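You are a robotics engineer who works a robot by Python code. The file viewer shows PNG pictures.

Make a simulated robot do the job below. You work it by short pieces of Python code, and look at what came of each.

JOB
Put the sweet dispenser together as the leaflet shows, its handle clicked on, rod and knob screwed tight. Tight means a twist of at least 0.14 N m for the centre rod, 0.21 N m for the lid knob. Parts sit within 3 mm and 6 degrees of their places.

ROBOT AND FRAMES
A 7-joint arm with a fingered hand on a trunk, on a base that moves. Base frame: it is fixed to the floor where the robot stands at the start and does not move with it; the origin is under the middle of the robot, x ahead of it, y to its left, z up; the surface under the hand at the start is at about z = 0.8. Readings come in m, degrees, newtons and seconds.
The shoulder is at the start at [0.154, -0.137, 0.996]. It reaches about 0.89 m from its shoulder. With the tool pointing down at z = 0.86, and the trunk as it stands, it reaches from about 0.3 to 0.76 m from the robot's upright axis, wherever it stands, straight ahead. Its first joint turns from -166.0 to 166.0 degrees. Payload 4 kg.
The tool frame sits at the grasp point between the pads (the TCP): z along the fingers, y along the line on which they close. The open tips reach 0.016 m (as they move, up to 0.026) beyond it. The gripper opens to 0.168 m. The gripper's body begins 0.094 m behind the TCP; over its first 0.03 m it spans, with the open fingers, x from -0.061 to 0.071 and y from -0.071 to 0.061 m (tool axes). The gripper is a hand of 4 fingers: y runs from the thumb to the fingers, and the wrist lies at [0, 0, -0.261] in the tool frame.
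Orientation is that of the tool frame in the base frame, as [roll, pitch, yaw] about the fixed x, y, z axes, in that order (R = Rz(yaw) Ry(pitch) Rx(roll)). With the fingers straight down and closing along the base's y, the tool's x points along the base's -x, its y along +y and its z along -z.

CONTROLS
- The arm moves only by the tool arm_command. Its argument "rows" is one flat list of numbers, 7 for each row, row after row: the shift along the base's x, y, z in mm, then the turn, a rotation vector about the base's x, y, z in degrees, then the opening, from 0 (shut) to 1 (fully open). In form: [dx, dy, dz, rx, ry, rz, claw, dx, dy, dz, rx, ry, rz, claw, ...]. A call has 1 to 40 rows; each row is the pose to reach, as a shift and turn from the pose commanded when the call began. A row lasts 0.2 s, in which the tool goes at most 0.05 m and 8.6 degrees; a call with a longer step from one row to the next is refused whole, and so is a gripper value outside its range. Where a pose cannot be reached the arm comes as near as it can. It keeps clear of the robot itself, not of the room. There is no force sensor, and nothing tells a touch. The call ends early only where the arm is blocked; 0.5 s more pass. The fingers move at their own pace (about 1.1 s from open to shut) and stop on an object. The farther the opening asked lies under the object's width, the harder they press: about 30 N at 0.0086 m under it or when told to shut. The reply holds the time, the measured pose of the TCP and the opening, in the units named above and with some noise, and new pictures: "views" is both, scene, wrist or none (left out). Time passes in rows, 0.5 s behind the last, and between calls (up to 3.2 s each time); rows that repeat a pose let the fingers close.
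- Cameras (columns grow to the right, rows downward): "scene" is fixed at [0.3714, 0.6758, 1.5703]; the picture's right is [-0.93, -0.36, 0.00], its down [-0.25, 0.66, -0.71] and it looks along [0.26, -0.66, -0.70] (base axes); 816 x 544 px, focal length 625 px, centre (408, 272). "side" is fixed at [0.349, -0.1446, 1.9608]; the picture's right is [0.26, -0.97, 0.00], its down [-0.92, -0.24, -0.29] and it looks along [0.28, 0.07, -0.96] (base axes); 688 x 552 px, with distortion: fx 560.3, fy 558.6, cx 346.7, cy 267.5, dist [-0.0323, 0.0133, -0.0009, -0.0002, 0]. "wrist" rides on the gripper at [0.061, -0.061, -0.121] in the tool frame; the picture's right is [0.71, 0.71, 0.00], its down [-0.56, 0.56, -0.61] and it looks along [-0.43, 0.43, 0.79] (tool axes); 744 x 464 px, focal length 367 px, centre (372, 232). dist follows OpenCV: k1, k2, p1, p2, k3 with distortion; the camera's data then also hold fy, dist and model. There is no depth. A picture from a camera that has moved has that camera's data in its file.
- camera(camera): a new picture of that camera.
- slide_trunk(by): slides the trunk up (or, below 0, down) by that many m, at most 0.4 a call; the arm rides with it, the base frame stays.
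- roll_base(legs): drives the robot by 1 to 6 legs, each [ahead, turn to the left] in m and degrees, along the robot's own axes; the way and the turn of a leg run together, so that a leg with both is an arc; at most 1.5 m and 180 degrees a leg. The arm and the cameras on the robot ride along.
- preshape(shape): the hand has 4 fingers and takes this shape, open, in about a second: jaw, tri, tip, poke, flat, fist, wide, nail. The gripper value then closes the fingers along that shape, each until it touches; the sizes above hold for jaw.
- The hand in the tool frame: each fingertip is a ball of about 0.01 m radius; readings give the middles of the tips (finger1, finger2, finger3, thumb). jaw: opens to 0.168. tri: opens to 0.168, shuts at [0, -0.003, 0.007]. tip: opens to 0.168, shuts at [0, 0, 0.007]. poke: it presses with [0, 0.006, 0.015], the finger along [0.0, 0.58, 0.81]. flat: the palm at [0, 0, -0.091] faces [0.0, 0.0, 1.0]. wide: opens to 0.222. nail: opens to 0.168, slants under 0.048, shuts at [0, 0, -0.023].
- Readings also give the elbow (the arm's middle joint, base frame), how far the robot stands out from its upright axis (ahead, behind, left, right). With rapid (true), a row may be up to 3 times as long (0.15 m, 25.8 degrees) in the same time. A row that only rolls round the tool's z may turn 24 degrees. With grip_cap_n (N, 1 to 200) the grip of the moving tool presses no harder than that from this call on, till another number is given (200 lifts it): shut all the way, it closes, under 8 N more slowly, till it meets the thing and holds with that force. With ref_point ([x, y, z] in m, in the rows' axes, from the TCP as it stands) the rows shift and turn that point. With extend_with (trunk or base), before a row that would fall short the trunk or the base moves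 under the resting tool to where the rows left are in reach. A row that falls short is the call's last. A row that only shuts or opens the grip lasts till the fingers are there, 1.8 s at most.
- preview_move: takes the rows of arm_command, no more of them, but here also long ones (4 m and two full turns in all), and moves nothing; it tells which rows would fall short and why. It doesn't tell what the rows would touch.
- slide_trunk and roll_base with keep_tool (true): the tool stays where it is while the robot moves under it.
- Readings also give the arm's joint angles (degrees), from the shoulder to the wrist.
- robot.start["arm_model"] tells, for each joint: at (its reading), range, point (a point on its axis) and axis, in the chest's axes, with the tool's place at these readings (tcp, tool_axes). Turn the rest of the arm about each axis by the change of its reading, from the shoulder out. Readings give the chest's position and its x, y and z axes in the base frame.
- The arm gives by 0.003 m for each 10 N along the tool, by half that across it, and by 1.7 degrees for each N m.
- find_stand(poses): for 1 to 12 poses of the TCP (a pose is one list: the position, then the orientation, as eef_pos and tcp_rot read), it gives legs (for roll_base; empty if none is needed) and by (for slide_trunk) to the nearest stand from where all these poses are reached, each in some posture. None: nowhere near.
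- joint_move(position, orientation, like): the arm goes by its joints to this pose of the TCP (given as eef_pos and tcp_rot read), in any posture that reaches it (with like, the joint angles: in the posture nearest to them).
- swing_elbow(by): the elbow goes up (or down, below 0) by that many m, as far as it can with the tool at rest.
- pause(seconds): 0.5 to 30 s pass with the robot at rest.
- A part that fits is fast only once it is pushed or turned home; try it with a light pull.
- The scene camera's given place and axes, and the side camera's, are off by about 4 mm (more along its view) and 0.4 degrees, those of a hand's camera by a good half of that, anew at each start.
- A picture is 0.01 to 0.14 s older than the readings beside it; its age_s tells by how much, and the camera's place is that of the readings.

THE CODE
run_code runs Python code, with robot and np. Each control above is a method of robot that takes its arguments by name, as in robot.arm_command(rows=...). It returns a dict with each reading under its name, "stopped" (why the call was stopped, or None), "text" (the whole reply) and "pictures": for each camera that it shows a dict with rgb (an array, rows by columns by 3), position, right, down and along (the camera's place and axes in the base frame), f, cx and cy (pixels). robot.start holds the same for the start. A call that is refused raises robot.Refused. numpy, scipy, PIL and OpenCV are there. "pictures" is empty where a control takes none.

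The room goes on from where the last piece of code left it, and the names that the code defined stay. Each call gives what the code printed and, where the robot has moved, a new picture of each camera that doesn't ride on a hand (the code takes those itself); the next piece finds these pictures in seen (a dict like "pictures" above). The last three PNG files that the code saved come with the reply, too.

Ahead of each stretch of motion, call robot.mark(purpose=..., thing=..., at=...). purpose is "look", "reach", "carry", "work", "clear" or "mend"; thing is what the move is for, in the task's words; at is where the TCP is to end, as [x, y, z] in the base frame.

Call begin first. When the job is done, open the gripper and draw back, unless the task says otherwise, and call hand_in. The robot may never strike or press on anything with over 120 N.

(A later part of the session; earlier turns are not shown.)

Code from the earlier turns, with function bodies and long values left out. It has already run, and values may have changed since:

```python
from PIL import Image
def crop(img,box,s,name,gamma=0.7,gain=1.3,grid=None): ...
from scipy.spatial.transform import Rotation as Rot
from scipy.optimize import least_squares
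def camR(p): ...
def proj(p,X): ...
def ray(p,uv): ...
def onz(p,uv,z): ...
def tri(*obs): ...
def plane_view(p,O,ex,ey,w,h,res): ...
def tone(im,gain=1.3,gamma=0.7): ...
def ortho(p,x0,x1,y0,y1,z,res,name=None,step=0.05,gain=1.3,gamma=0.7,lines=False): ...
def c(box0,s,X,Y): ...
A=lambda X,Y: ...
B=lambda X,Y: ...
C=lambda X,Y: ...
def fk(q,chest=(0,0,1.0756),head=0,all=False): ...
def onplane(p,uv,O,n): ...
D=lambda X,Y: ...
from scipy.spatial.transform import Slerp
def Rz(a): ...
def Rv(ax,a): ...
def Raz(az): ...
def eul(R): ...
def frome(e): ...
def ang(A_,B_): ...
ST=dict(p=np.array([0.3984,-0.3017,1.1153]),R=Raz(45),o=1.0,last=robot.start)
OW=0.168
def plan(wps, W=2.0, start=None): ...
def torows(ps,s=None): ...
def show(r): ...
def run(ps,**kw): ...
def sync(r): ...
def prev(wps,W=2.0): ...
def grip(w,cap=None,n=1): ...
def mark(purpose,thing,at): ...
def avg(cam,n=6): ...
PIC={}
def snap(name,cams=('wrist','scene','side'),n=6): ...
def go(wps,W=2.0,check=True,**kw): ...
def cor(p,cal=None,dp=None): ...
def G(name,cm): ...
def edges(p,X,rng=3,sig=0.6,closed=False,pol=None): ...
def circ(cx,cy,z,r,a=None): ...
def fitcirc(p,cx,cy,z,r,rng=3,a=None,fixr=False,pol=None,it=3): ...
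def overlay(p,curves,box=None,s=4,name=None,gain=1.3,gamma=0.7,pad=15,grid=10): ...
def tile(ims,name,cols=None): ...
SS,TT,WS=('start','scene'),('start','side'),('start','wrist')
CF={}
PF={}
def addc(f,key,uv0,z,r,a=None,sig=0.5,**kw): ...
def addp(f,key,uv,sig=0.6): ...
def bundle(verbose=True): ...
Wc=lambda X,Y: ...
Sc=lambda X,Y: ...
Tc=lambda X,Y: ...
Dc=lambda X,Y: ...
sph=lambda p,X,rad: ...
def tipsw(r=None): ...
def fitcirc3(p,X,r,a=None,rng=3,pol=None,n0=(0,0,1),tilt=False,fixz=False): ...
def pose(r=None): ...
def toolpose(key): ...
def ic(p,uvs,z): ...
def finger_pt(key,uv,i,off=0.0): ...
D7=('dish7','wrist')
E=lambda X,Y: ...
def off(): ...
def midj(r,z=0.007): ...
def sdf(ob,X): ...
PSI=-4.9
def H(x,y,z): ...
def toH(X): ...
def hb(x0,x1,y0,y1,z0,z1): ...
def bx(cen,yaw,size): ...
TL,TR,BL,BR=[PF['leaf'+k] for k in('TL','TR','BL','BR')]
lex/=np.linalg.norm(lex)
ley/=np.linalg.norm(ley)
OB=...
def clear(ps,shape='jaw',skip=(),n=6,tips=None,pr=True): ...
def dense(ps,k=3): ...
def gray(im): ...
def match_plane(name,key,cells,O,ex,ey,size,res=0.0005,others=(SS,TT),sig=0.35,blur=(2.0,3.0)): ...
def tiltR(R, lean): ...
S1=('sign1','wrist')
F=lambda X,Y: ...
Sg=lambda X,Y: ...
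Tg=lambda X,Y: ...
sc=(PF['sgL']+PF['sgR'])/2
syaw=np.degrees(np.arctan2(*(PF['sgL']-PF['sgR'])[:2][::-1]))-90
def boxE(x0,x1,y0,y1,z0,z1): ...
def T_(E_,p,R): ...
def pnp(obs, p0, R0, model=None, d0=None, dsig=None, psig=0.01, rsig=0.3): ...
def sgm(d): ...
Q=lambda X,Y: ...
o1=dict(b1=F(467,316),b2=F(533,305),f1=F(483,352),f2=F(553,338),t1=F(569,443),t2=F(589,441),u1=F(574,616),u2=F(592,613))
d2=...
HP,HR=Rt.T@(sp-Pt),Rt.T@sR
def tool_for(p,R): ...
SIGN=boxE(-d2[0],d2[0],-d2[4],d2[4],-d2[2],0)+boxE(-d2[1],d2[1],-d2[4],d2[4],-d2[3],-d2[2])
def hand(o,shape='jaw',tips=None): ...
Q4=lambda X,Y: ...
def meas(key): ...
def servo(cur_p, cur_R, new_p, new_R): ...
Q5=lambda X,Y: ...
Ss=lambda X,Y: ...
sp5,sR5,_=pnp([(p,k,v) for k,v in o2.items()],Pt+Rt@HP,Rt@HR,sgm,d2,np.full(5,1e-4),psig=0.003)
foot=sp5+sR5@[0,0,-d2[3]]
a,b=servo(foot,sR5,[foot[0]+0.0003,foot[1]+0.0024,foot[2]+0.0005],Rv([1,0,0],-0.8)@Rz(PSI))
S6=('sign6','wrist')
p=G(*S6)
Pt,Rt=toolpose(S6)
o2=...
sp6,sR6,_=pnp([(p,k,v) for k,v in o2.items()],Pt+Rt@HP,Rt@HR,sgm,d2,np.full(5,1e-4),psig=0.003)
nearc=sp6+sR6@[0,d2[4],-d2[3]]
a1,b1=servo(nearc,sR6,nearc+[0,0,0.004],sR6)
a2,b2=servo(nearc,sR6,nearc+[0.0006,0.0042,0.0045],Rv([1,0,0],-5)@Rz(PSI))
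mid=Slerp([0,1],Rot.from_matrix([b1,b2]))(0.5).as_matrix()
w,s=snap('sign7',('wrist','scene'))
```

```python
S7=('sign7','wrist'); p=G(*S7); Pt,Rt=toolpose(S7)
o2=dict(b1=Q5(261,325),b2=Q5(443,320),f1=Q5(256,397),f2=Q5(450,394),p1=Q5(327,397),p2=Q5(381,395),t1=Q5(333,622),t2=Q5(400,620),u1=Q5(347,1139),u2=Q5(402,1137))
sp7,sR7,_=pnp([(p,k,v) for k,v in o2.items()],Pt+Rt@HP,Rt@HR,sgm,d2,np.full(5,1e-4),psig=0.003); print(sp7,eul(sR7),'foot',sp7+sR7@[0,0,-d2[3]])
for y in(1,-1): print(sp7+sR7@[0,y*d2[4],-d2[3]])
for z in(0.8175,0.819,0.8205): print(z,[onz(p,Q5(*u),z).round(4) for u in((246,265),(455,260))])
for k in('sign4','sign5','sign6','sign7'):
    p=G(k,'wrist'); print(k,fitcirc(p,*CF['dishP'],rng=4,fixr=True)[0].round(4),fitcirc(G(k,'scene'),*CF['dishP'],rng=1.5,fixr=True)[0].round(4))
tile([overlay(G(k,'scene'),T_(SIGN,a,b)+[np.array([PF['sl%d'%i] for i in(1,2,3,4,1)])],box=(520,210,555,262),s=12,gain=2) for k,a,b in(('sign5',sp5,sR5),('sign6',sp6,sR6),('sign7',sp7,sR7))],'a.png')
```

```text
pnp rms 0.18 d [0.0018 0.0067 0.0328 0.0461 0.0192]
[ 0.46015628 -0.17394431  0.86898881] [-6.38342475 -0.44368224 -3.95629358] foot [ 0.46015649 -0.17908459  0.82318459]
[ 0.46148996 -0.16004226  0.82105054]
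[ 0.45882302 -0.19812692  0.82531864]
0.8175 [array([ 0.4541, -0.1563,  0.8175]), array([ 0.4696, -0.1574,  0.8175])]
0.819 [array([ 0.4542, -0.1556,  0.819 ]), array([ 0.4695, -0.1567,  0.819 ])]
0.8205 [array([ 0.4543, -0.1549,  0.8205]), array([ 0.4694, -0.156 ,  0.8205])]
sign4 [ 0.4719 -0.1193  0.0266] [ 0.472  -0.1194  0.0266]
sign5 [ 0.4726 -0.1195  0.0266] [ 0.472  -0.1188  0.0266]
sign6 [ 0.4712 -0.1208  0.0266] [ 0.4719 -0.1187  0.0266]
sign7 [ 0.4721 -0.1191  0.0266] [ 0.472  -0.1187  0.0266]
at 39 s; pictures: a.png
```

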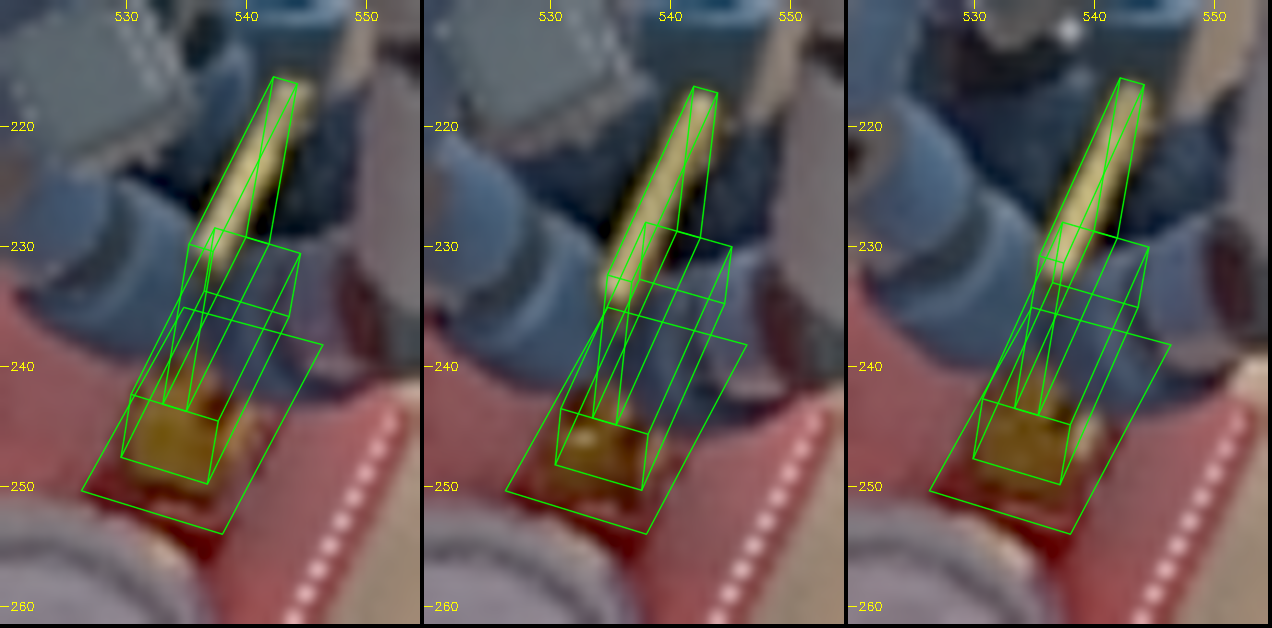

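```python
a_,b_,dn=pnp([(G(*S1),k,v) for k,v in o1.items()]+[(G(*SS),'t1',Sg(150,325)),(G(*SS),'u1',Sg(365,152)),(G(*SS),'b1',Sg(262,578))],sc,Rz(syaw),sgm,np.array([.0016,.0075,.036,.048,.019]),np.array([.001,.002,.005,.005,.001]),rsig=0.02); print(a_,eul(b_))
Z7=lambda X,Y:c((235,0),9,X,Y)
for z in(0.8175,0.8195):
    q=np.array([onz(G(*D7),Z7(*u),z) for u in((232,178),(828,537),(722,748),(147,410))]); print(q.round(4),np.linalg.norm(q-np.roll(q,1,0),axis=1).round(4))
for k in(1.025,1.035):
    sp7,sR7,_=pnp([(G(*S7),kk,v) for kk,v in o2.items()],Pt+Rt@HP,Rt@HR,sgm,d2*k,np.full(5,1e-5),psig=0.01)
    print(k,[(sp7+sR7@[0,y*d2[4]*k,-d2[3]*k]).round(4) for y in(1,-1)],eul(sR7))
SIGN=[e*1.035 for e in SIGN]
overlay(G('sign7','scene'),T_(SIGN,sp7,sR7),box=(520,210,555,262),s=14,gain=2,name='a.png');
```

```text
pnp rms 0.36 d [0.0018 0.0068 0.0342 0.0475 0.0197]
[0.92572386 0.16022215 0.8461046 ] [ -0.35853645  -0.44428818 -11.89868084]
[[ 0.4507 -0.1977  0.8175]
 [ 0.4542 -0.1564  0.8175]
 [ 0.47   -0.1581  0.8175]
 [ 0.466  -0.1993  0.8175]] [0.0155 0.0414 0.0159 0.0413]
[[ 0.4502 -0.1973  0.8195]
 [ 0.4537 -0.1564  0.8195]
 [ 0.4694 -0.1581  0.8195]
 [ 0.4654 -0.1989  0.8195]] [0.0153 0.0411 0.0158 0.041 ]
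pnp rms 0.19 d [0.0018 0.0068 0.0336 0.0472 0.0197]
1.025 [array([ 0.4614, -0.1618,  0.8176]), array([ 0.4587, -0.2008,  0.822 ])] [-6.45269628 -0.44537638 -3.9564311 ]
pnp rms 0.19 d [0.0019 0.0069 0.0339 0.0477 0.0199]
1.035 [array([ 0.4614, -0.1625,  0.8161]), array([ 0.4587, -0.2019,  0.8206])] [-6.45340694 -0.445397   -3.95642543]
at 39 s; pictures: a.png
```

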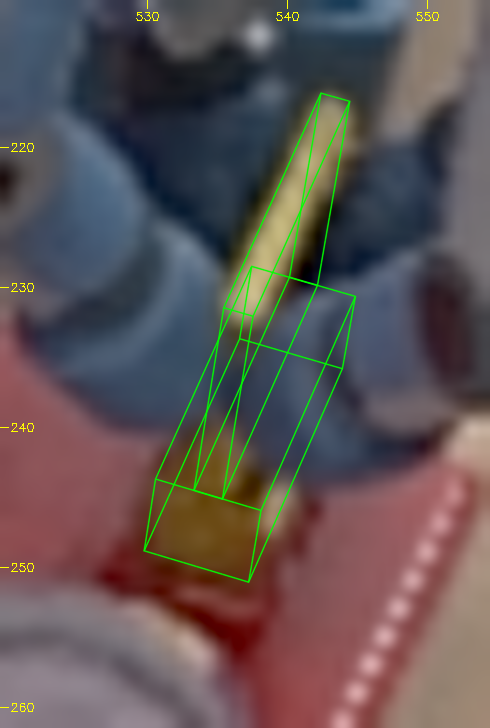

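```python
p0=ST['p'].copy(); d2=d2*1.03
r=run([(p0+[0,0.0005,0.002],ST['R'],0),(p0+[0,0.003,0.002],ST['R'],0),(p0+[0,0.0053,0.001],ST['R'],0)])
w,s=snap('sign8',('wrist','scene'))
crop(w['rgb'],(310,90,430,290),6,'a.png',grid=10,gain=1.7)
print(toolpose(('sign8','wrist'))[0])
```

```text
t 40.1 pos [0.4605, -0.17, 0.8563] rot [176.7, 0.5, 40.1] open 0.0117 q [105.5, -107.2, 10.3, 133.6, 3.5, 34.3, 49.4] stopped None err mm [ 1.2 -0.2 -2.8] deg 0.56
[ 0.4603629  -0.16763176  0.85797814]
at 40 s; pictures: scene, side, a.png
```

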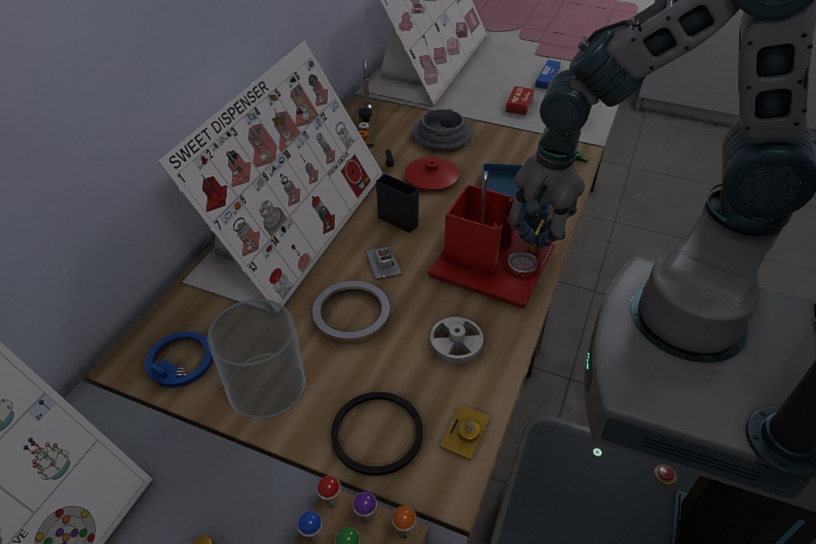

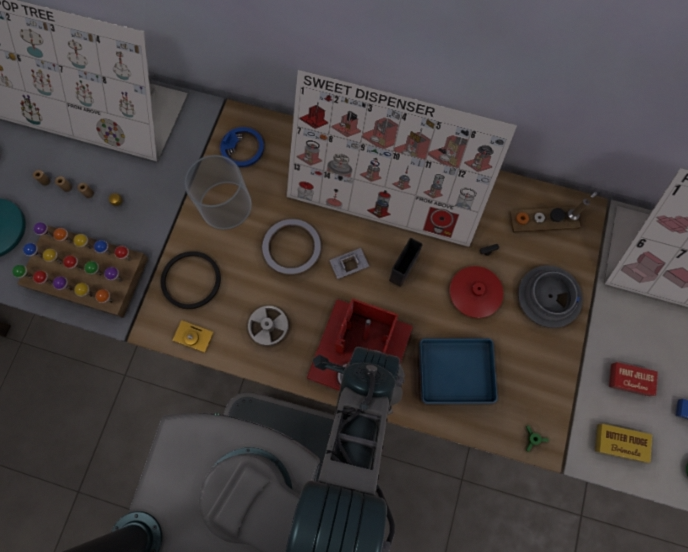

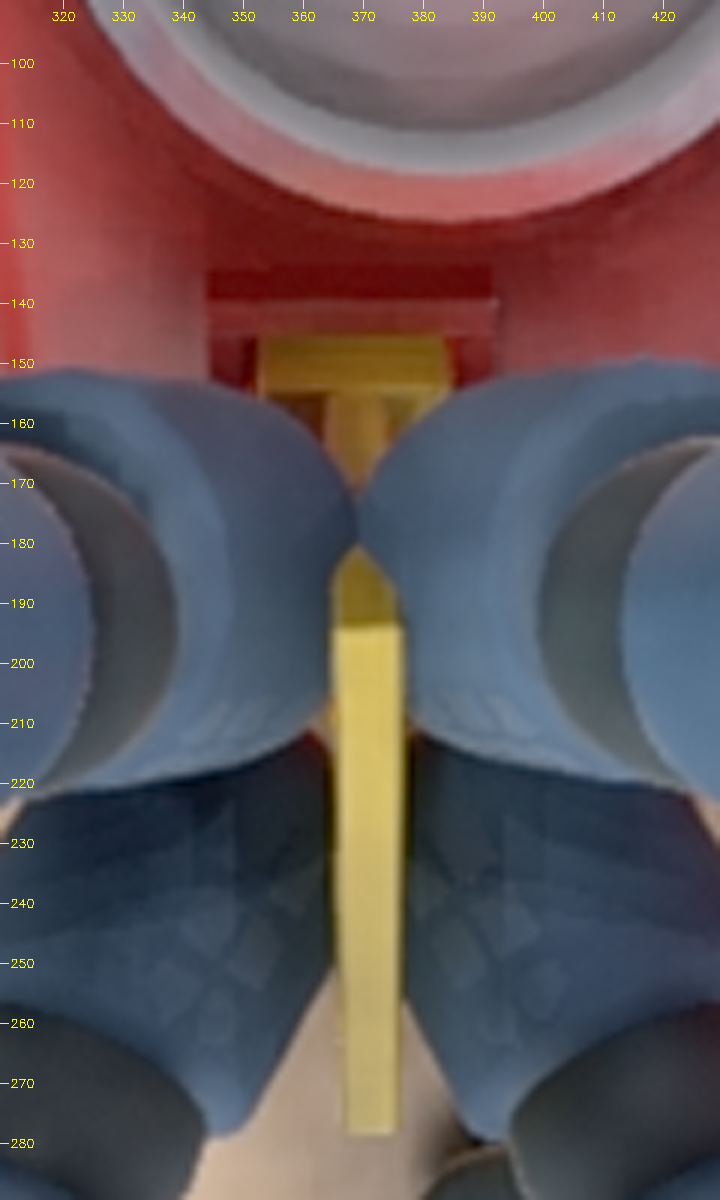

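```python
nearc=np.array([0.4618,-0.1568,0.817])
a,b=servo(nearc,np.eye(3),nearc+[0,-0.0003,-0.0045],Rz(-0.9)@Rv([1,0,0],6.0))
clear([(a,b,0.03/OW)],skip=('sign',),n=3)
mark('carry','sign',a)
r=go([(a,b,None,0.15)],W=1.5)
w,s=snap('sign9',('wrist','scene'))
crop(w['rgb'],(310,90,430,290),6,'a.png',grid=10,gain=1.7); crop(s['rgb'],(510,210,565,270),14,'b.png',gain=2,grid=10)
print(toolpose(('sign9','wrist'))[0])
```

```text
clear: pr 4.0(r0,f0), dish 12.4(r0,f0), wr 13.6(r0,f0)
t 41.6 pos [0.4599, -0.1737, 0.8543] rot [-178.4, -3.9, 39.3] open 0.0123 q [107.9, -100.3, 12.2, 131.9, -4.6, 34.3, 45.7] stopped None err mm [0.9 0.6 1.3] deg 0.14
[ 0.46100385 -0.1716327   0.85366968]
at 42 s; pictures: scene, side, a.png, b.png
```

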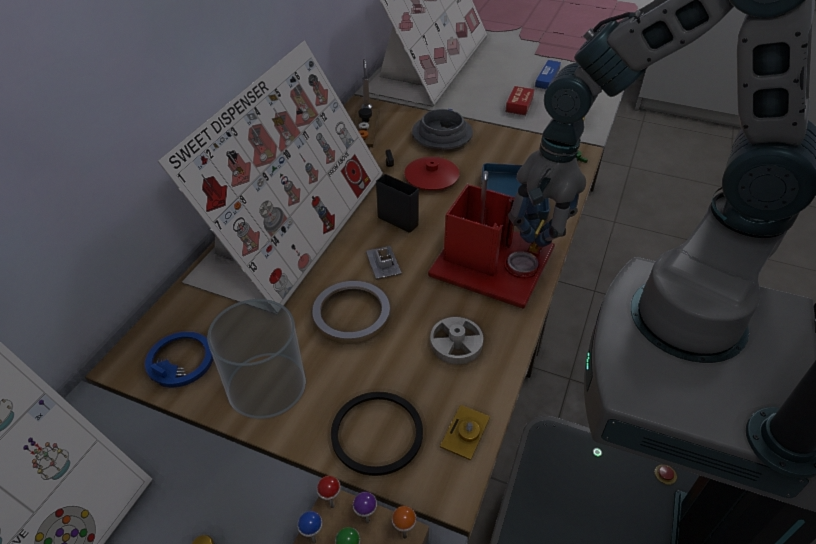

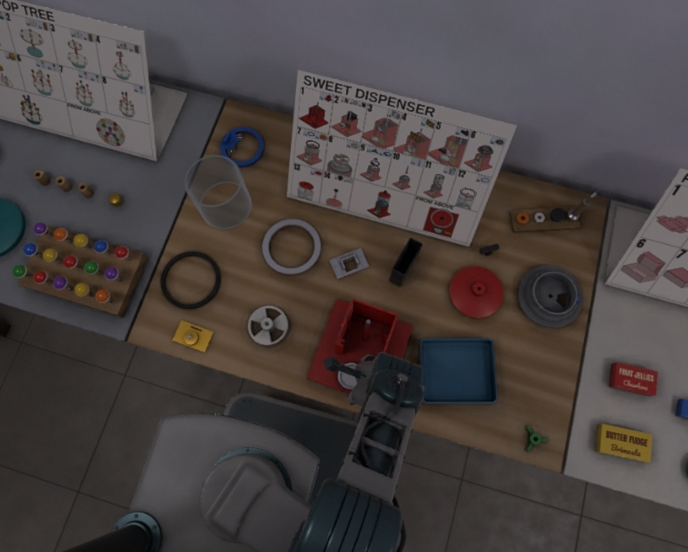

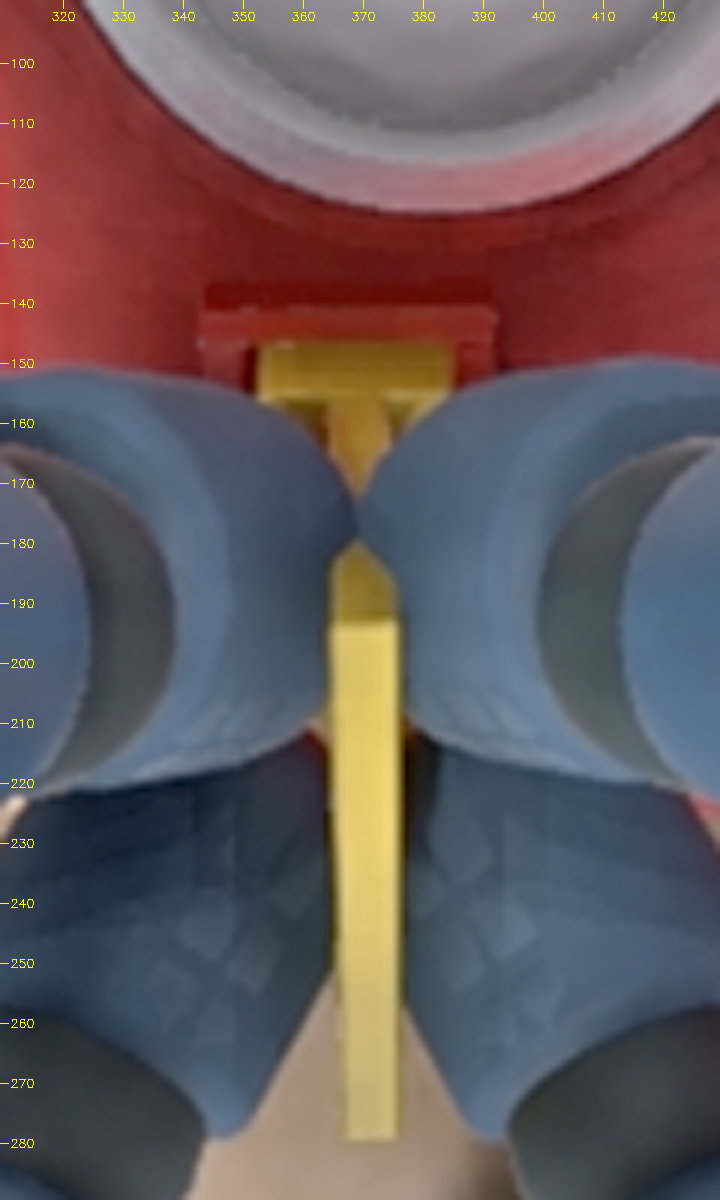

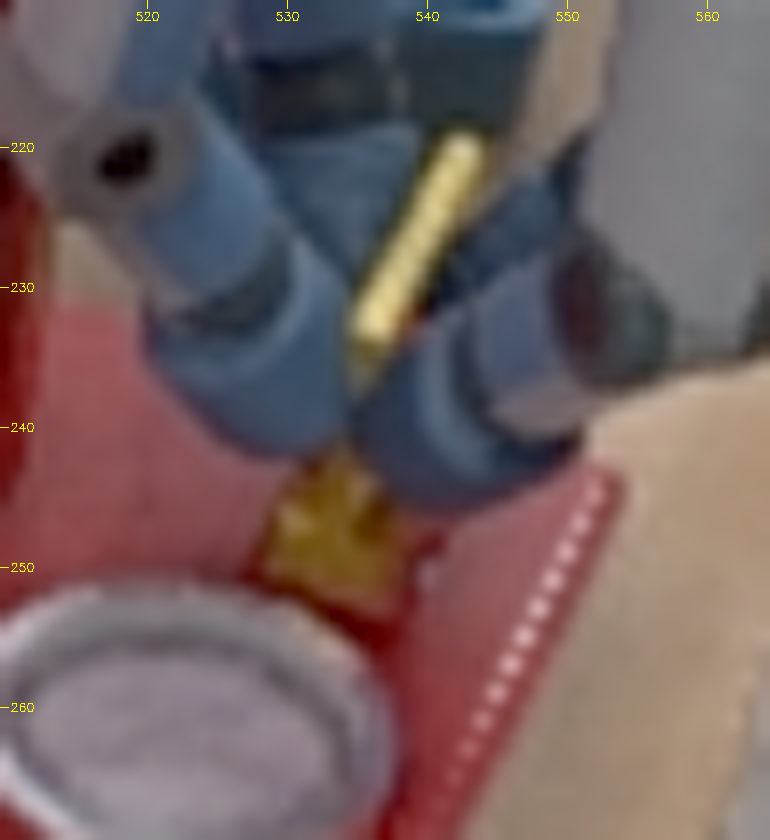

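```python
OB['sign']=hb(-0.0925,-0.0885,-0.077,-0.037,0.81,0.862)
p0=ST['p'].copy(); R0=ST['R'].copy()
RL2=Rv([0,1,0],-20)@Raz(-6); pL2=np.array([0.775,-0.185,1.03])
wp=[(p0+[-0.002,-0.002,0.03],None,0.024,0.6),(p0+[-0.01,-0.012,0.14],None,0.03),([0.55,-0.22,1.06],Raz(-45),0.10),(pL2,RL2,0.168)]
ST['o']=0.024/OW; cl=clear(dense(plan(wp))); ST['o']=0
mark('clear','sign',p0+[0,0,0.14])
r=grip(0.024)
mark('reach','coin box',[0.728,-0.177,0.885])
r=go(wp)
w,s,t=snap('leafR',n=10)
Image.fromarray(tone(w['rgb'][::-1,::-1].copy(),1.1,0.8)).resize((1488,928),Image.BICUBIC).save('b.png')
tile([crop(s['rgb'],(500,210,565,290),10,None,gain=1.8),crop(s['rgb'],(365,165,430,245),10,None,gain=2.5,grid=10)],'a.png')
```

```text
clear: sign 0.0(r3,f1), pr 3.6(r4,f0), wr 13.2(r0,f0), dish 14.8(r0,f0), plate 21.6(r0,f2), pl 33.8(r0,f0)
t 43.0 pos [0.4592, -0.1749, 0.8524] rot [-178.4, -3.6, 39.2] open 0.0233 q [107.9, -100.2, 12.5, 132.0, -4.6, 34.0, 45.5] stopped None err mm [ 0.2 -0.6 -0.6] deg 0.24
tips [[0.0196, -0.0003, 0.006], [0.0005, 0.0218, 0.0069], [-0.0205, -0.0005, 0.0066], [0.0, -0.0204, 0.0076]]
t 47.1 pos [0.7754, -0.1862, 1.0279] rot [164.4, 12.4, 127.3] open 0.1675 q [79.5, -76.4, 27.3, 74.1, -1.9, 58.8, -40.4] stopped None err mm [ 0.4 -1.2 -2.1] deg 0.19
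at 47 s; pictures: scene, side, b.png, a.png
```

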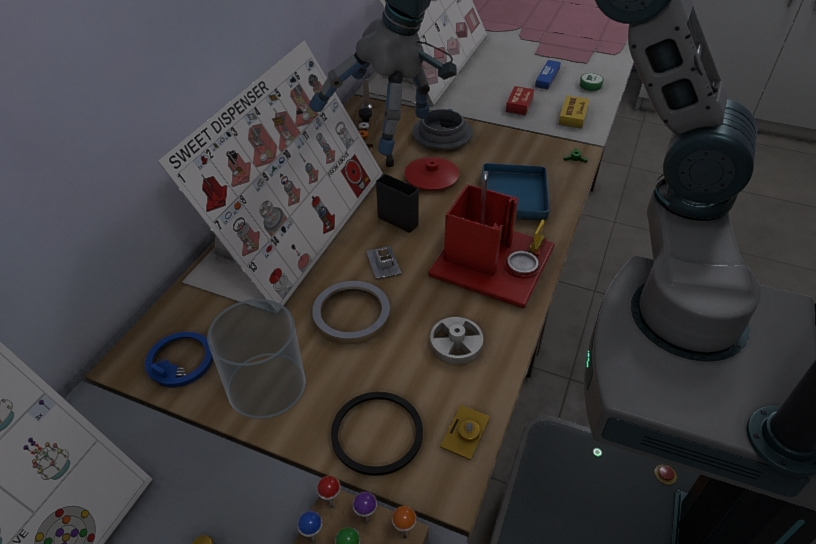

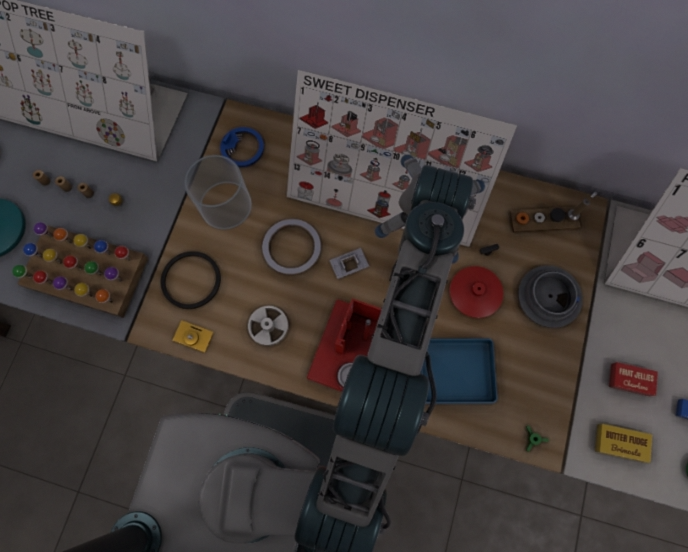

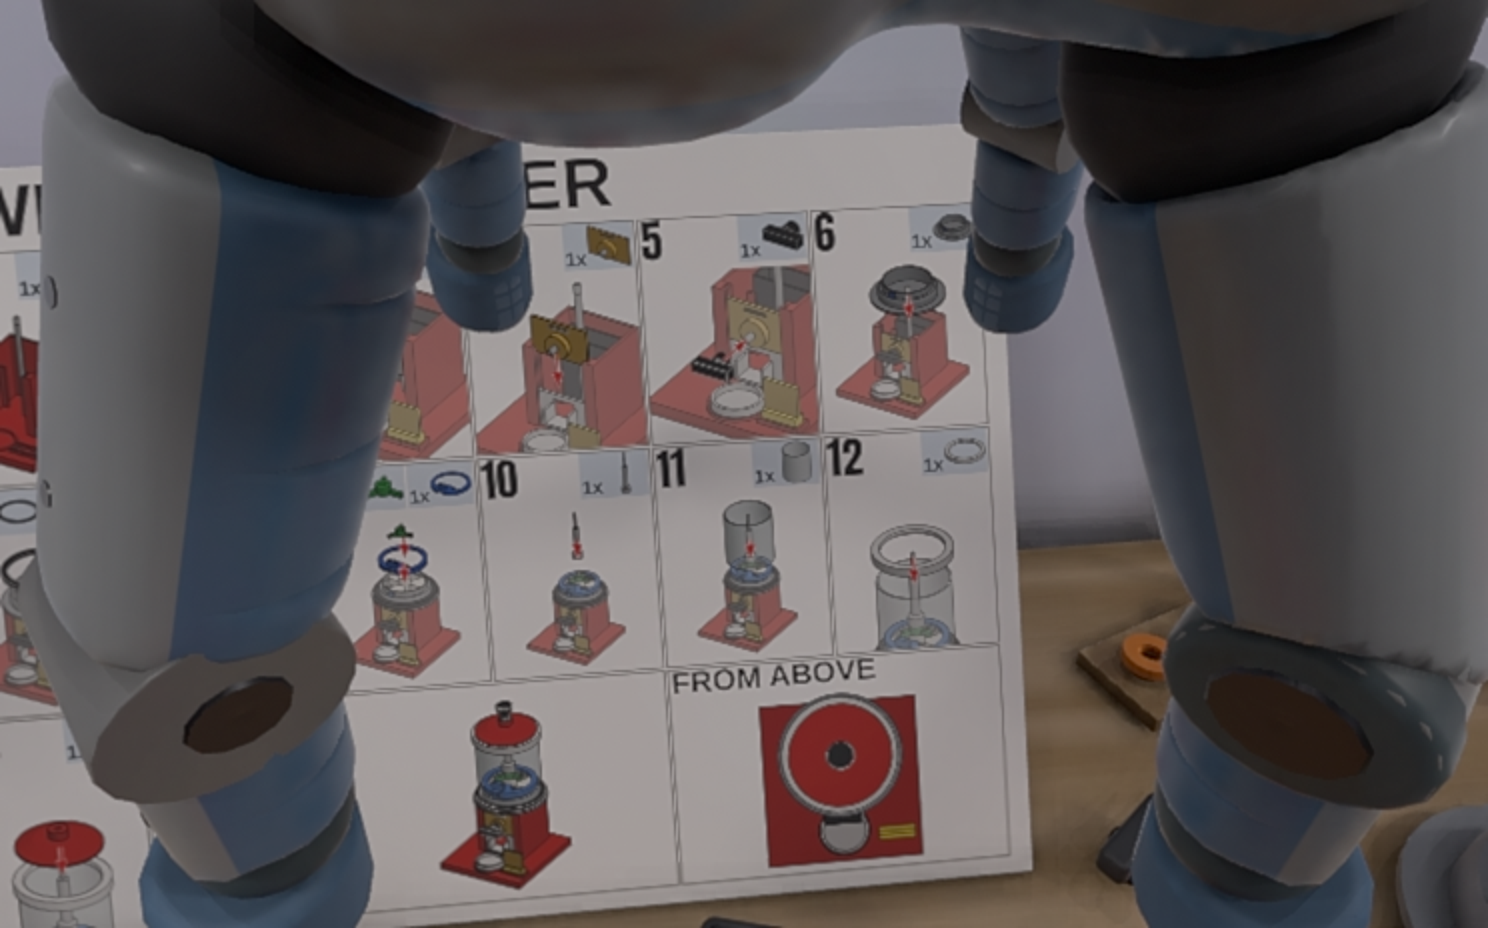

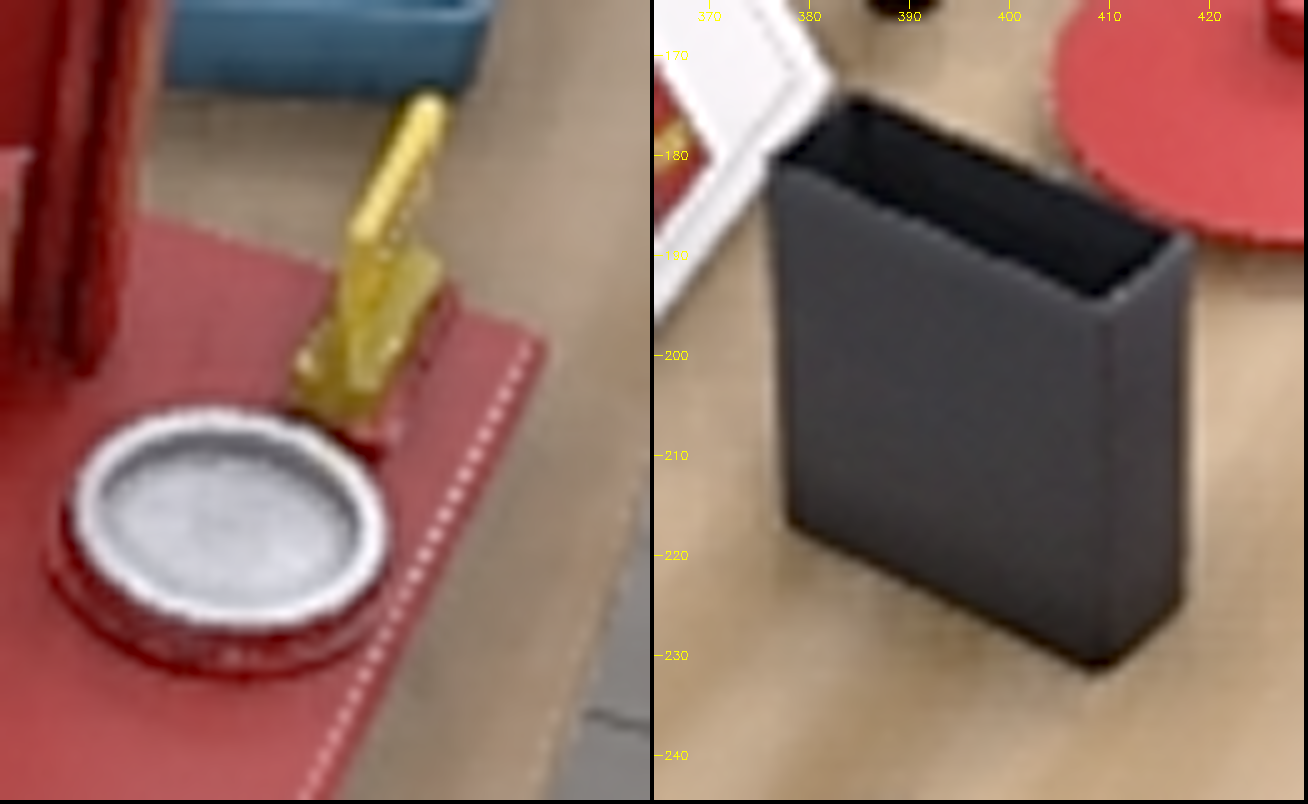

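```python
im=w['rgb'][::-1,::-1].copy()
crop(im,(235,100,500,230),5.5,'a.png',gain=1.3,gamma=0.9)
tile([crop(im,(240,220,500,335),4.5,None,gain=1.3,gamma=0.9),crop(im,(210,335,470,450),4.5,None,gain=1.3,gamma=0.9)],'b.png',1)
LR=('leafR','wrist')
match_plane('R',LR,[(u,v) for u in(0.24,0.30,0.36) for v in(0.07,0.11,0.15,0.19,0.24)],TL,lex,ley,0.04)
bundle(False)
Bs=lambda X,Y:c((365,165),10,X-654,Y)
def bm(d):
    a,b,h=d; return dict(t1=(a,b,h),t2=(a,-b,h),t3=(-a,-b,h),t4=(-a,b,h),b1=(a,b,0),b2=(a,-b,0),b3=(-a,-b,0),b4=(-a,b,0))
ob=[(G(*SS),k,Bs(*v)) for k,v in dict(t1=(767,158),t2=(852,88),t3=(1197,235),t4=(1110,313),b1=(787,526),b4=(1103,680),b3=(1188,603)).items()]
ob+=[(G(*TT),k,C(*v)) for k,v in dict(t1=(783,385),t2=(817,402),b4=(719,513),b3=(752,529)).items()]
bp,bR,bd=pnp(ob,np.array([0.728,-0.177,0.80]),Rz(-12),bm,np.array([0.0375,0.013,0.085]),np.array([.01,.01,.01]),rsig=0.05); print(bp,eul(bR))
BOX=boxE(-bd[0],bd[0],-bd[1],bd[1],0,bd[2])
for f in('wallBR','wallBL','wallFR','wallFL','spindle'): print(f,PF[f].round(4))
tile([overlay(G(*SS),T_(BOX,bp,bR),s=7,gain=2),overlay(G(*TT),T_(BOX,bp,bR),s=7,gain=2),crop(PIC[D7]['rgb'],(210,180,420,380),3,None,gain=2.2,grid=20)],'c.png')
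```

```text
matched 14 of 15
wrist [ 0.8 -2.3  5.5] [ 0.   -0.06  0.13] sd [0.4 1.  0.9]
scene [-1.2 -0.6 -7.4] [ 0.12  0.38 -0.18] sd [1.4 1.6 1.1]
side [-1.  -1.2  0.8] [-0.22  0.06  0.12] sd [1.9 2.2 1.2]
bad [(('wallFL', ('start', 'wrist')), 2.0), (('ringc', ('start', 'wrist')), 2.0)]
pnp rms 0.22 d [0.0385 0.0133 0.0873]
[ 0.72640525 -0.16980497  0.79874417] [  0.36609573  -0.49411326 -14.42455044]
wallBR [ 0.5968 -0.1782  0.9167]
wallBL [ 0.6046 -0.0857  0.9167]
wallFR [ 0.5032 -0.1708  0.9175]
wallFL [ 0.5122 -0.078   0.9174]
spindle [ 0.555  -0.1283  0.984 ]
at 47 s; pictures: a.png, b.png, c.png
```

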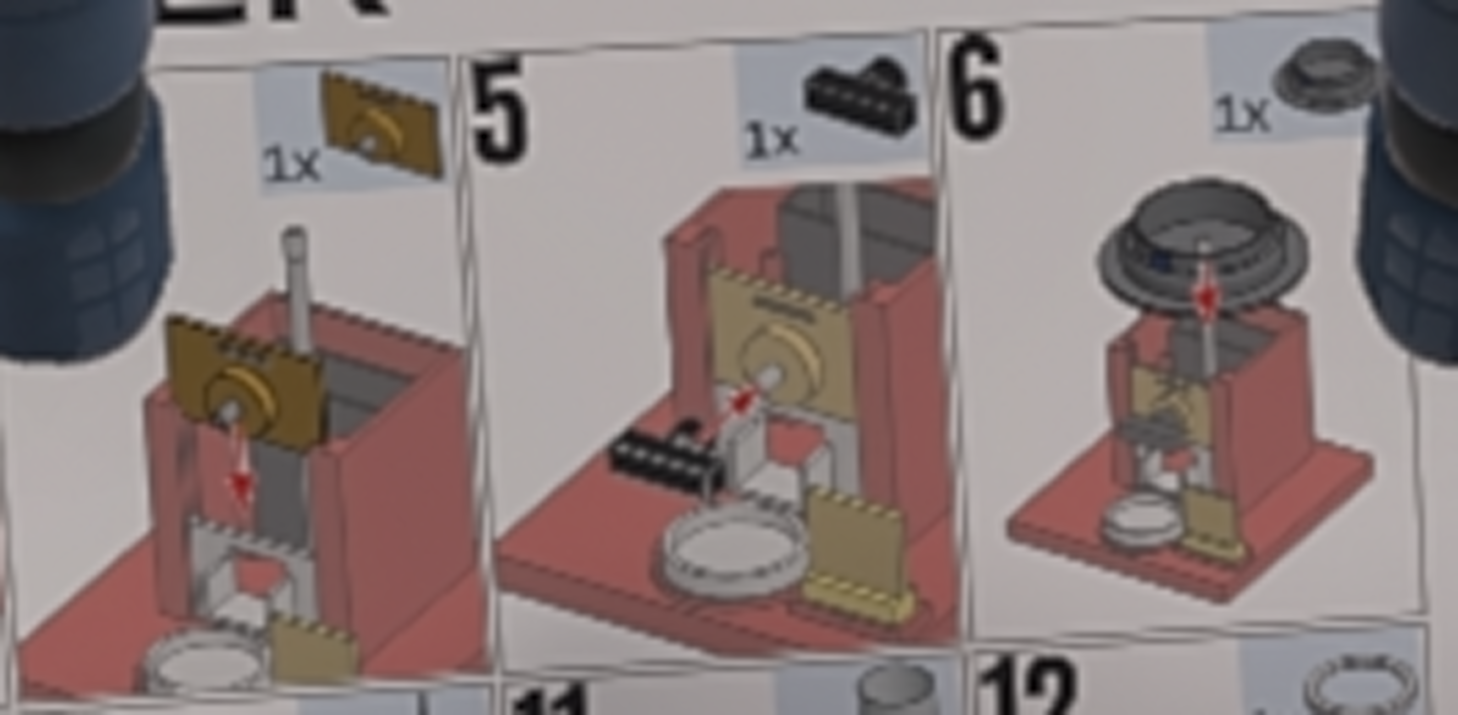

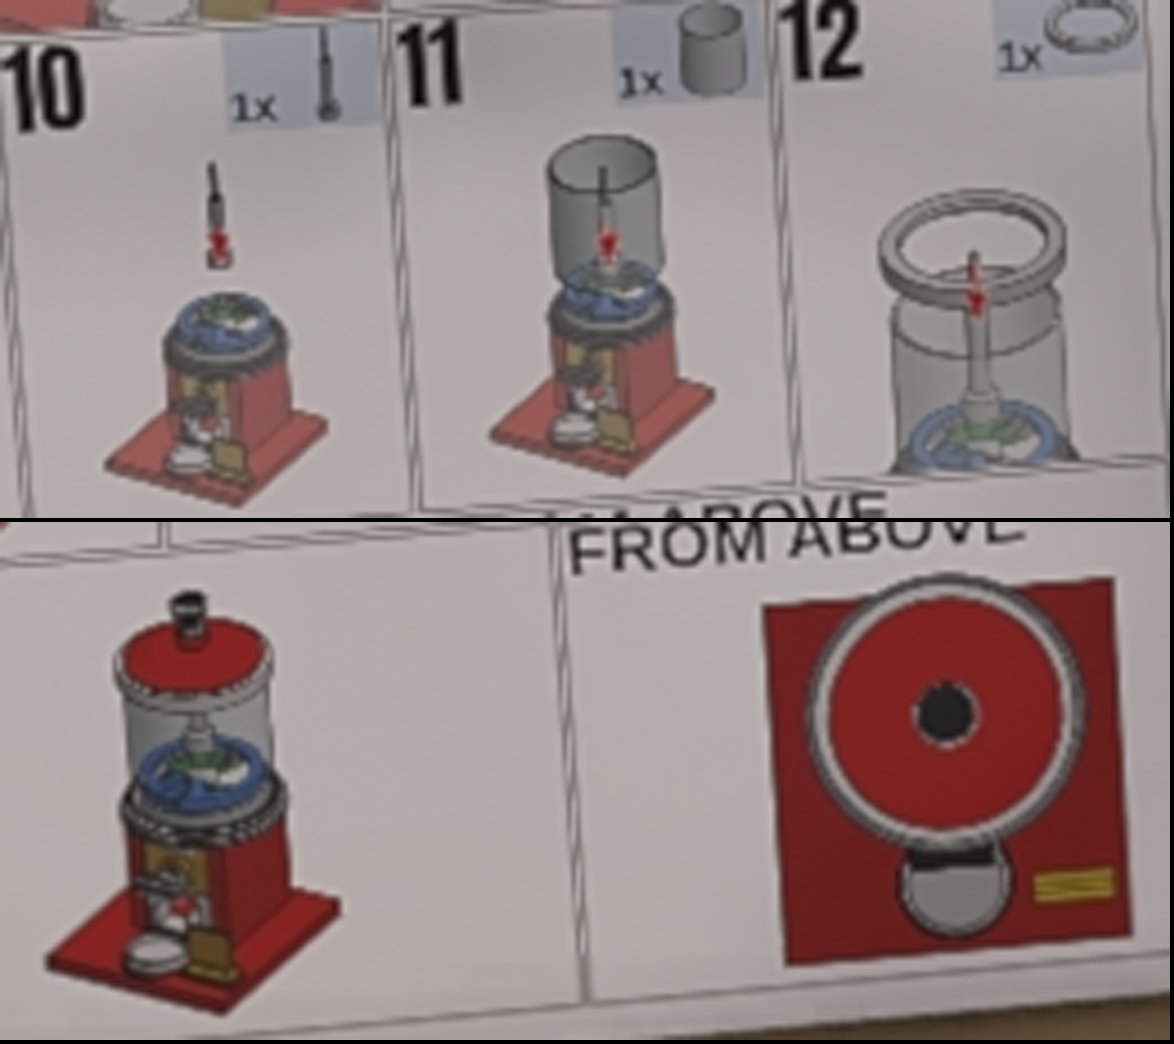

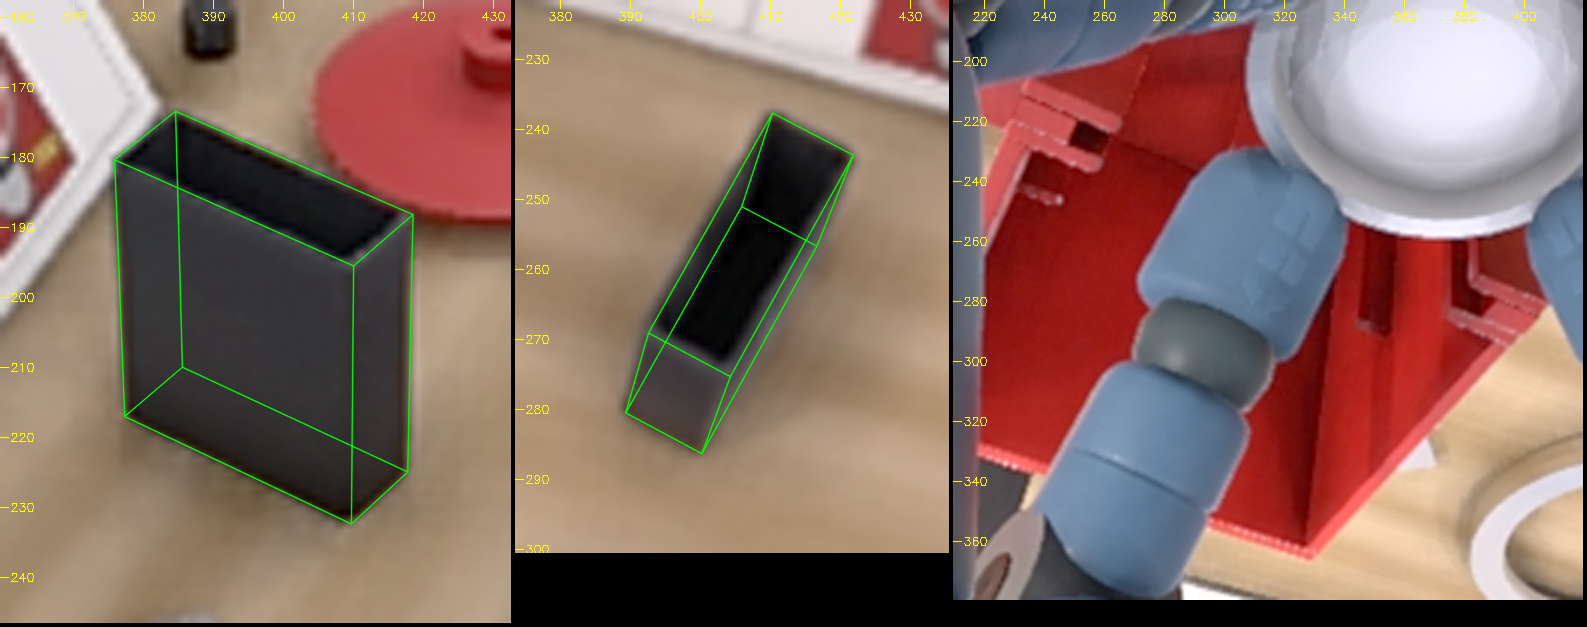

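```python
SP=np.mean([PF[f][:2] for f in('wallBR','wallBL','wallFR','wallFL')],0); print(SP,PF['spindle'])
SP=(SP+PF['spindle'][:2])/2; ZT=0.7995; ZB=0.8125; ZW=0.917
def setOB():
    OB.update(table=bx([0.72,-0.11,ZT-0.02],-1.6,[0.63,3,0.04]),plate=hb(-0.114,0.058,-0.084,0.084,0.8,ZB),
     wl=hb(-0.047,0.047,0.043,0.047,0.8,ZW),wr=hb(-0.047,0.047,-0.047,-0.043,0.8,ZW),wb=hb(0.043,0.047,-0.047,0.047,0.8,ZW),
     pl=hb(-0.047,-0.035,0.032,0.047,0.8,ZW),pr=hb(-0.047,-0.035,-0.047,-0.032,0.8,ZW),spindle=('cyl',*SP,0.8,0.986,0.004),
     sign=bx([0.4602,-0.1776,0.836],PSI,[0.004,0.04,0.048]),dish=('cyl',0.472,-0.1193,0.8,0.824,0.027))
setOB()
print('ribs',toH(tri((G(*D7),(348,289)),(G(*WS),(394,278)))[0]),toH(onz(G(*D7),(245,246),0.885)),toH(onz(G(*TT),Tc(812,410),0.885)),toH(onz(G(*TT),Tc(495,290),0.885)))
byaw=eul(bR)[2]; gb=np.array([bp[0],bp[1],bp[2]+bd[2]-0.008+0.007])
OB['box']=bx([bp[0],bp[1],0.843],byaw,[0.077,0.0266,0.087])
wp=[(gb+[0.004,-0.001,0.07],Raz(byaw),0.085),(gb+[0,0,0.035],None,0.075,0.6)]
clear(dense(plan(wp+[(gb,None,0.075)])),n=3)
mark('reach','coin box',gb); r=go(wp)
w,=snap('box1',('wrist',))
overlay(G('box1','wrist'),T_(BOX,bp,bR),s=4,name='a.png',gain=2);
```

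```text
[ 0.55420235 -0.12819616] [ 0.55495232 -0.12830984  0.98404088]
ribs [0.00520417 0.03673177 0.8852    ] [ 0.00404518 -0.03397004  0.885     ] [ 0.00601463 -0.03594616  0.885     ] [0.0076439 0.0371763 0.885    ]
clear: box 10.1(r20,f1), wr 61.4(r20,f3), wb 61.4(r20,f3)
t 48.9 pos [0.7272, -0.1686, 0.919] rot [179.8, 0.2, 120.4] open 0.0781 q [74.4, -73.4, 37.5, 76.3, 0.1, 65.9, -31.6] stopped None err mm [ 0.8  1.2 -1.1] deg 0.33
at 49 s; pictures: scene, side, a.png
```

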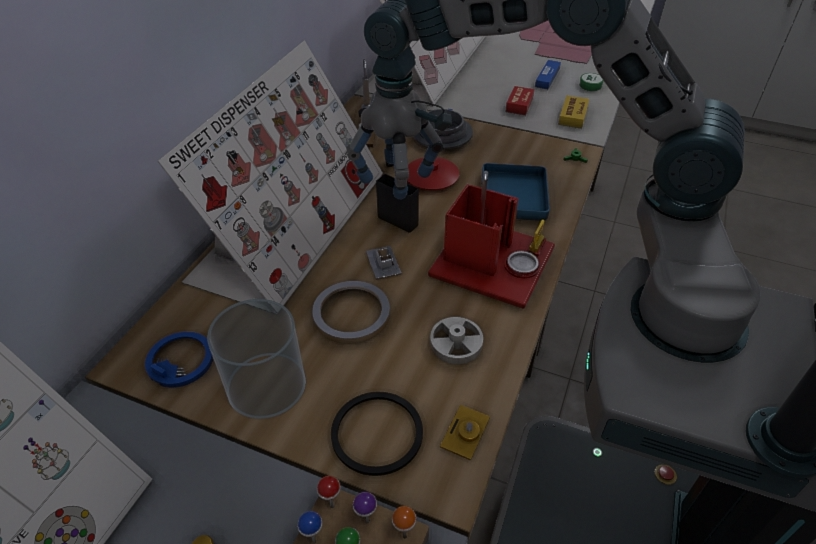

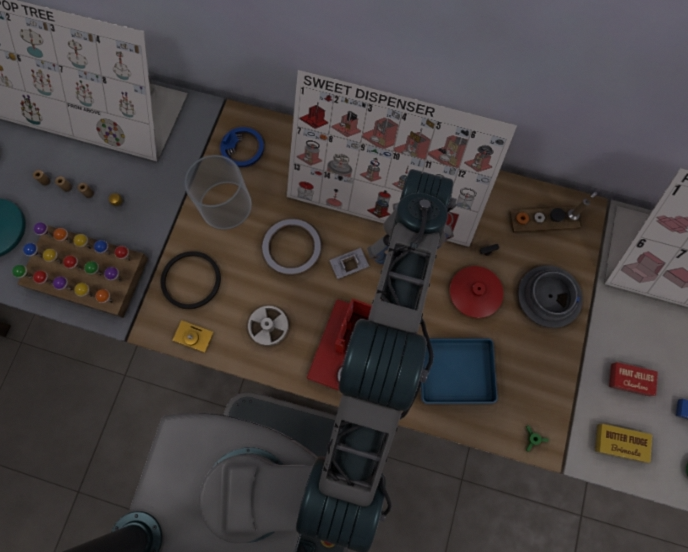

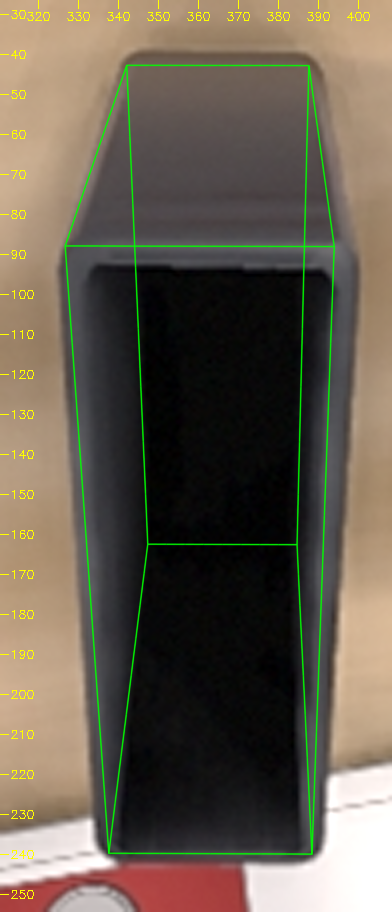

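```python
def efit(views,fn,x0,sig,rngs=(4,2,1.5,1.2),pr=True):
    x0=np.array(x0,float);sig=np.array(sig,float);x=x0.copy()
    for rng in rngs:
        cv=fn(x);obs=[]
        for cm,ids in views:
            k=1 if cm['cam']=='wrist' else 0.6
            for i in ids:
                pol=None
                if isinstance(i,tuple): i,pol=i
                e,n,ok,b=edges(cm,cv[i],max(1.0,rng*k),pol=pol); obs.append((cm,i,e,n,ok))
        def res(y):
            cv=fn(y); return np.concatenate([(((proj(cm,cv[i])-e)*n).sum(1))[ok]/0.4 for cm,i,e,n,ok in obs])
        def res2(y):
            r=res(y); return np.r_[np.sign(r)*np.sqrt(np.log1p(r*r))*0.5,(y-x0)/sig]
        s=least_squares(res2,x,x_scale=sig); x=s.x
    if pr: print('efit med px',round(float(np.median(abs(res(x))))*0.4,2),[(i,int(ok.sum()),round(float(np.median((((proj(cm,fn(x)[i])-e)*n).sum(1))[ok])),1) if ok.any() else None) for cm,i,e,n,ok in obs])
    return x
def seg(a,b,n=10,m=0.15): a=np.array(a,float);b=np.array(b,float); return a+(b-a)*np.linspace(m,1-m,n)[:,None]
def posed(x,R0=np.eye(3)): return x[:3],Rot.from_rotvec(x[3:6]).as_matrix()@R0
def boxcv(x,R0):
    p,R=posed(x,R0);a,b,h=x[6:9]
    d=dict(L=seg((-a,b,h),(a,b,h)),R=seg((-a,-b,h),(a,-b,h)),far=seg((a,b,h),(a,-b,h),6,.25),near=seg((-a,b,h),(-a,-b,h),6,.25),nb=seg((-a,b,0),(-a,-b,0),6,.25),Lb=seg((-a,b,0),(a,b,0)),fb=seg((a,b,0),(a,-b,0),6,.25))
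    return {k:p+v@R.T for k,v in d.items()}
B1=('box1','wrist')
x=efit([(G(*B1),['L','R','far','nb']),(G(*SS),['R','Lb','far','nb']),(G(*TT),['far','nb'])],lambda x:boxcv(x,Rz(byaw)),[bp[0],bp[1]+0.0006,0.7995,0,0,0,0.0398,0.0147,0.0865],[.003,.003,.002,.003,.003,.05,.003,.003,.003])
print(x.round(4),np.degrees(x[5])); bp,bR=posed(x,Rz(byaw)); bd=x[6:9].copy(); byaw=eul(bR)[2]
BOX=boxE(-bd[0],bd[0],-bd[1],bd[1],0,bd[2])
tile([overlay(G(*B1),T_(BOX,bp,bR),s=4,gain=2),overlay(G(*SS),T_(BOX,bp,bR),s=8,gain=2)],'a.png')
Pt,Rt=toolpose(B1); o=ST['p']-Pt; print('off',o)
gb=np.array([bp[0],bp[1],bp[2]+bd[2]-0.008+0.007])
r=go([(gb+o*0.7,Raz(byaw),0.075,0.35)])
r=grip(0,cap=6)
w,=snap('box2',('wrist',),3); crop(w['rgb'],(270,40,470,330),3,'b.png',gain=2,grid=20)
```

```text
efit med px 0.11 [('L', 10, 0.0), ('R', 10, 0.0), ('far', 6, -0.1), ('nb', 6, 0.0), ('R', 8, -0.1), ('Lb', 10, -0.0), ('far', 6, 0.4), ('nb', 6, -0.3), ('far', 4, 0.8), ('nb', 6, 0.0)]
[ 7.264e-01 -1.700e-01  7.998e-01  2.000e-04  1.000e-04 -1.290e-02
  4.060e-02  1.510e-02  8.490e-02] -0.7372729298787981
off [-0.00076362 -0.00252499  0.00053797]
t 50.3 pos [0.7266, -0.1716, 0.8818] rot [179.9, 0.2, 119.9] open 0.0746 q [75.0, -73.8, 40.5, 78.7, 0.1, 60.5, -31.2] stopped None err mm [ 0.7  0.1 -2.4] deg 0.23
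t 51.8 pos [0.7265, -0.1716, 0.8822] rot [179.8, 0.2, 119.9] open 0.0459 q [75.0, -73.9, 40.5, 78.8, 0.1, 60.4, -31.2] stopped None err mm [ 0.6  0.1 -2. ] deg 0.29
tips [[0.0307, 0.0002, 0.0074], [-0.0004, 0.0325, 0.0068], [-0.0319, -0.0001, 0.0077], [0.0001, -0.0336, 0.0073]]
at 52 s; pictures: scene, side, a.png, b.png
```

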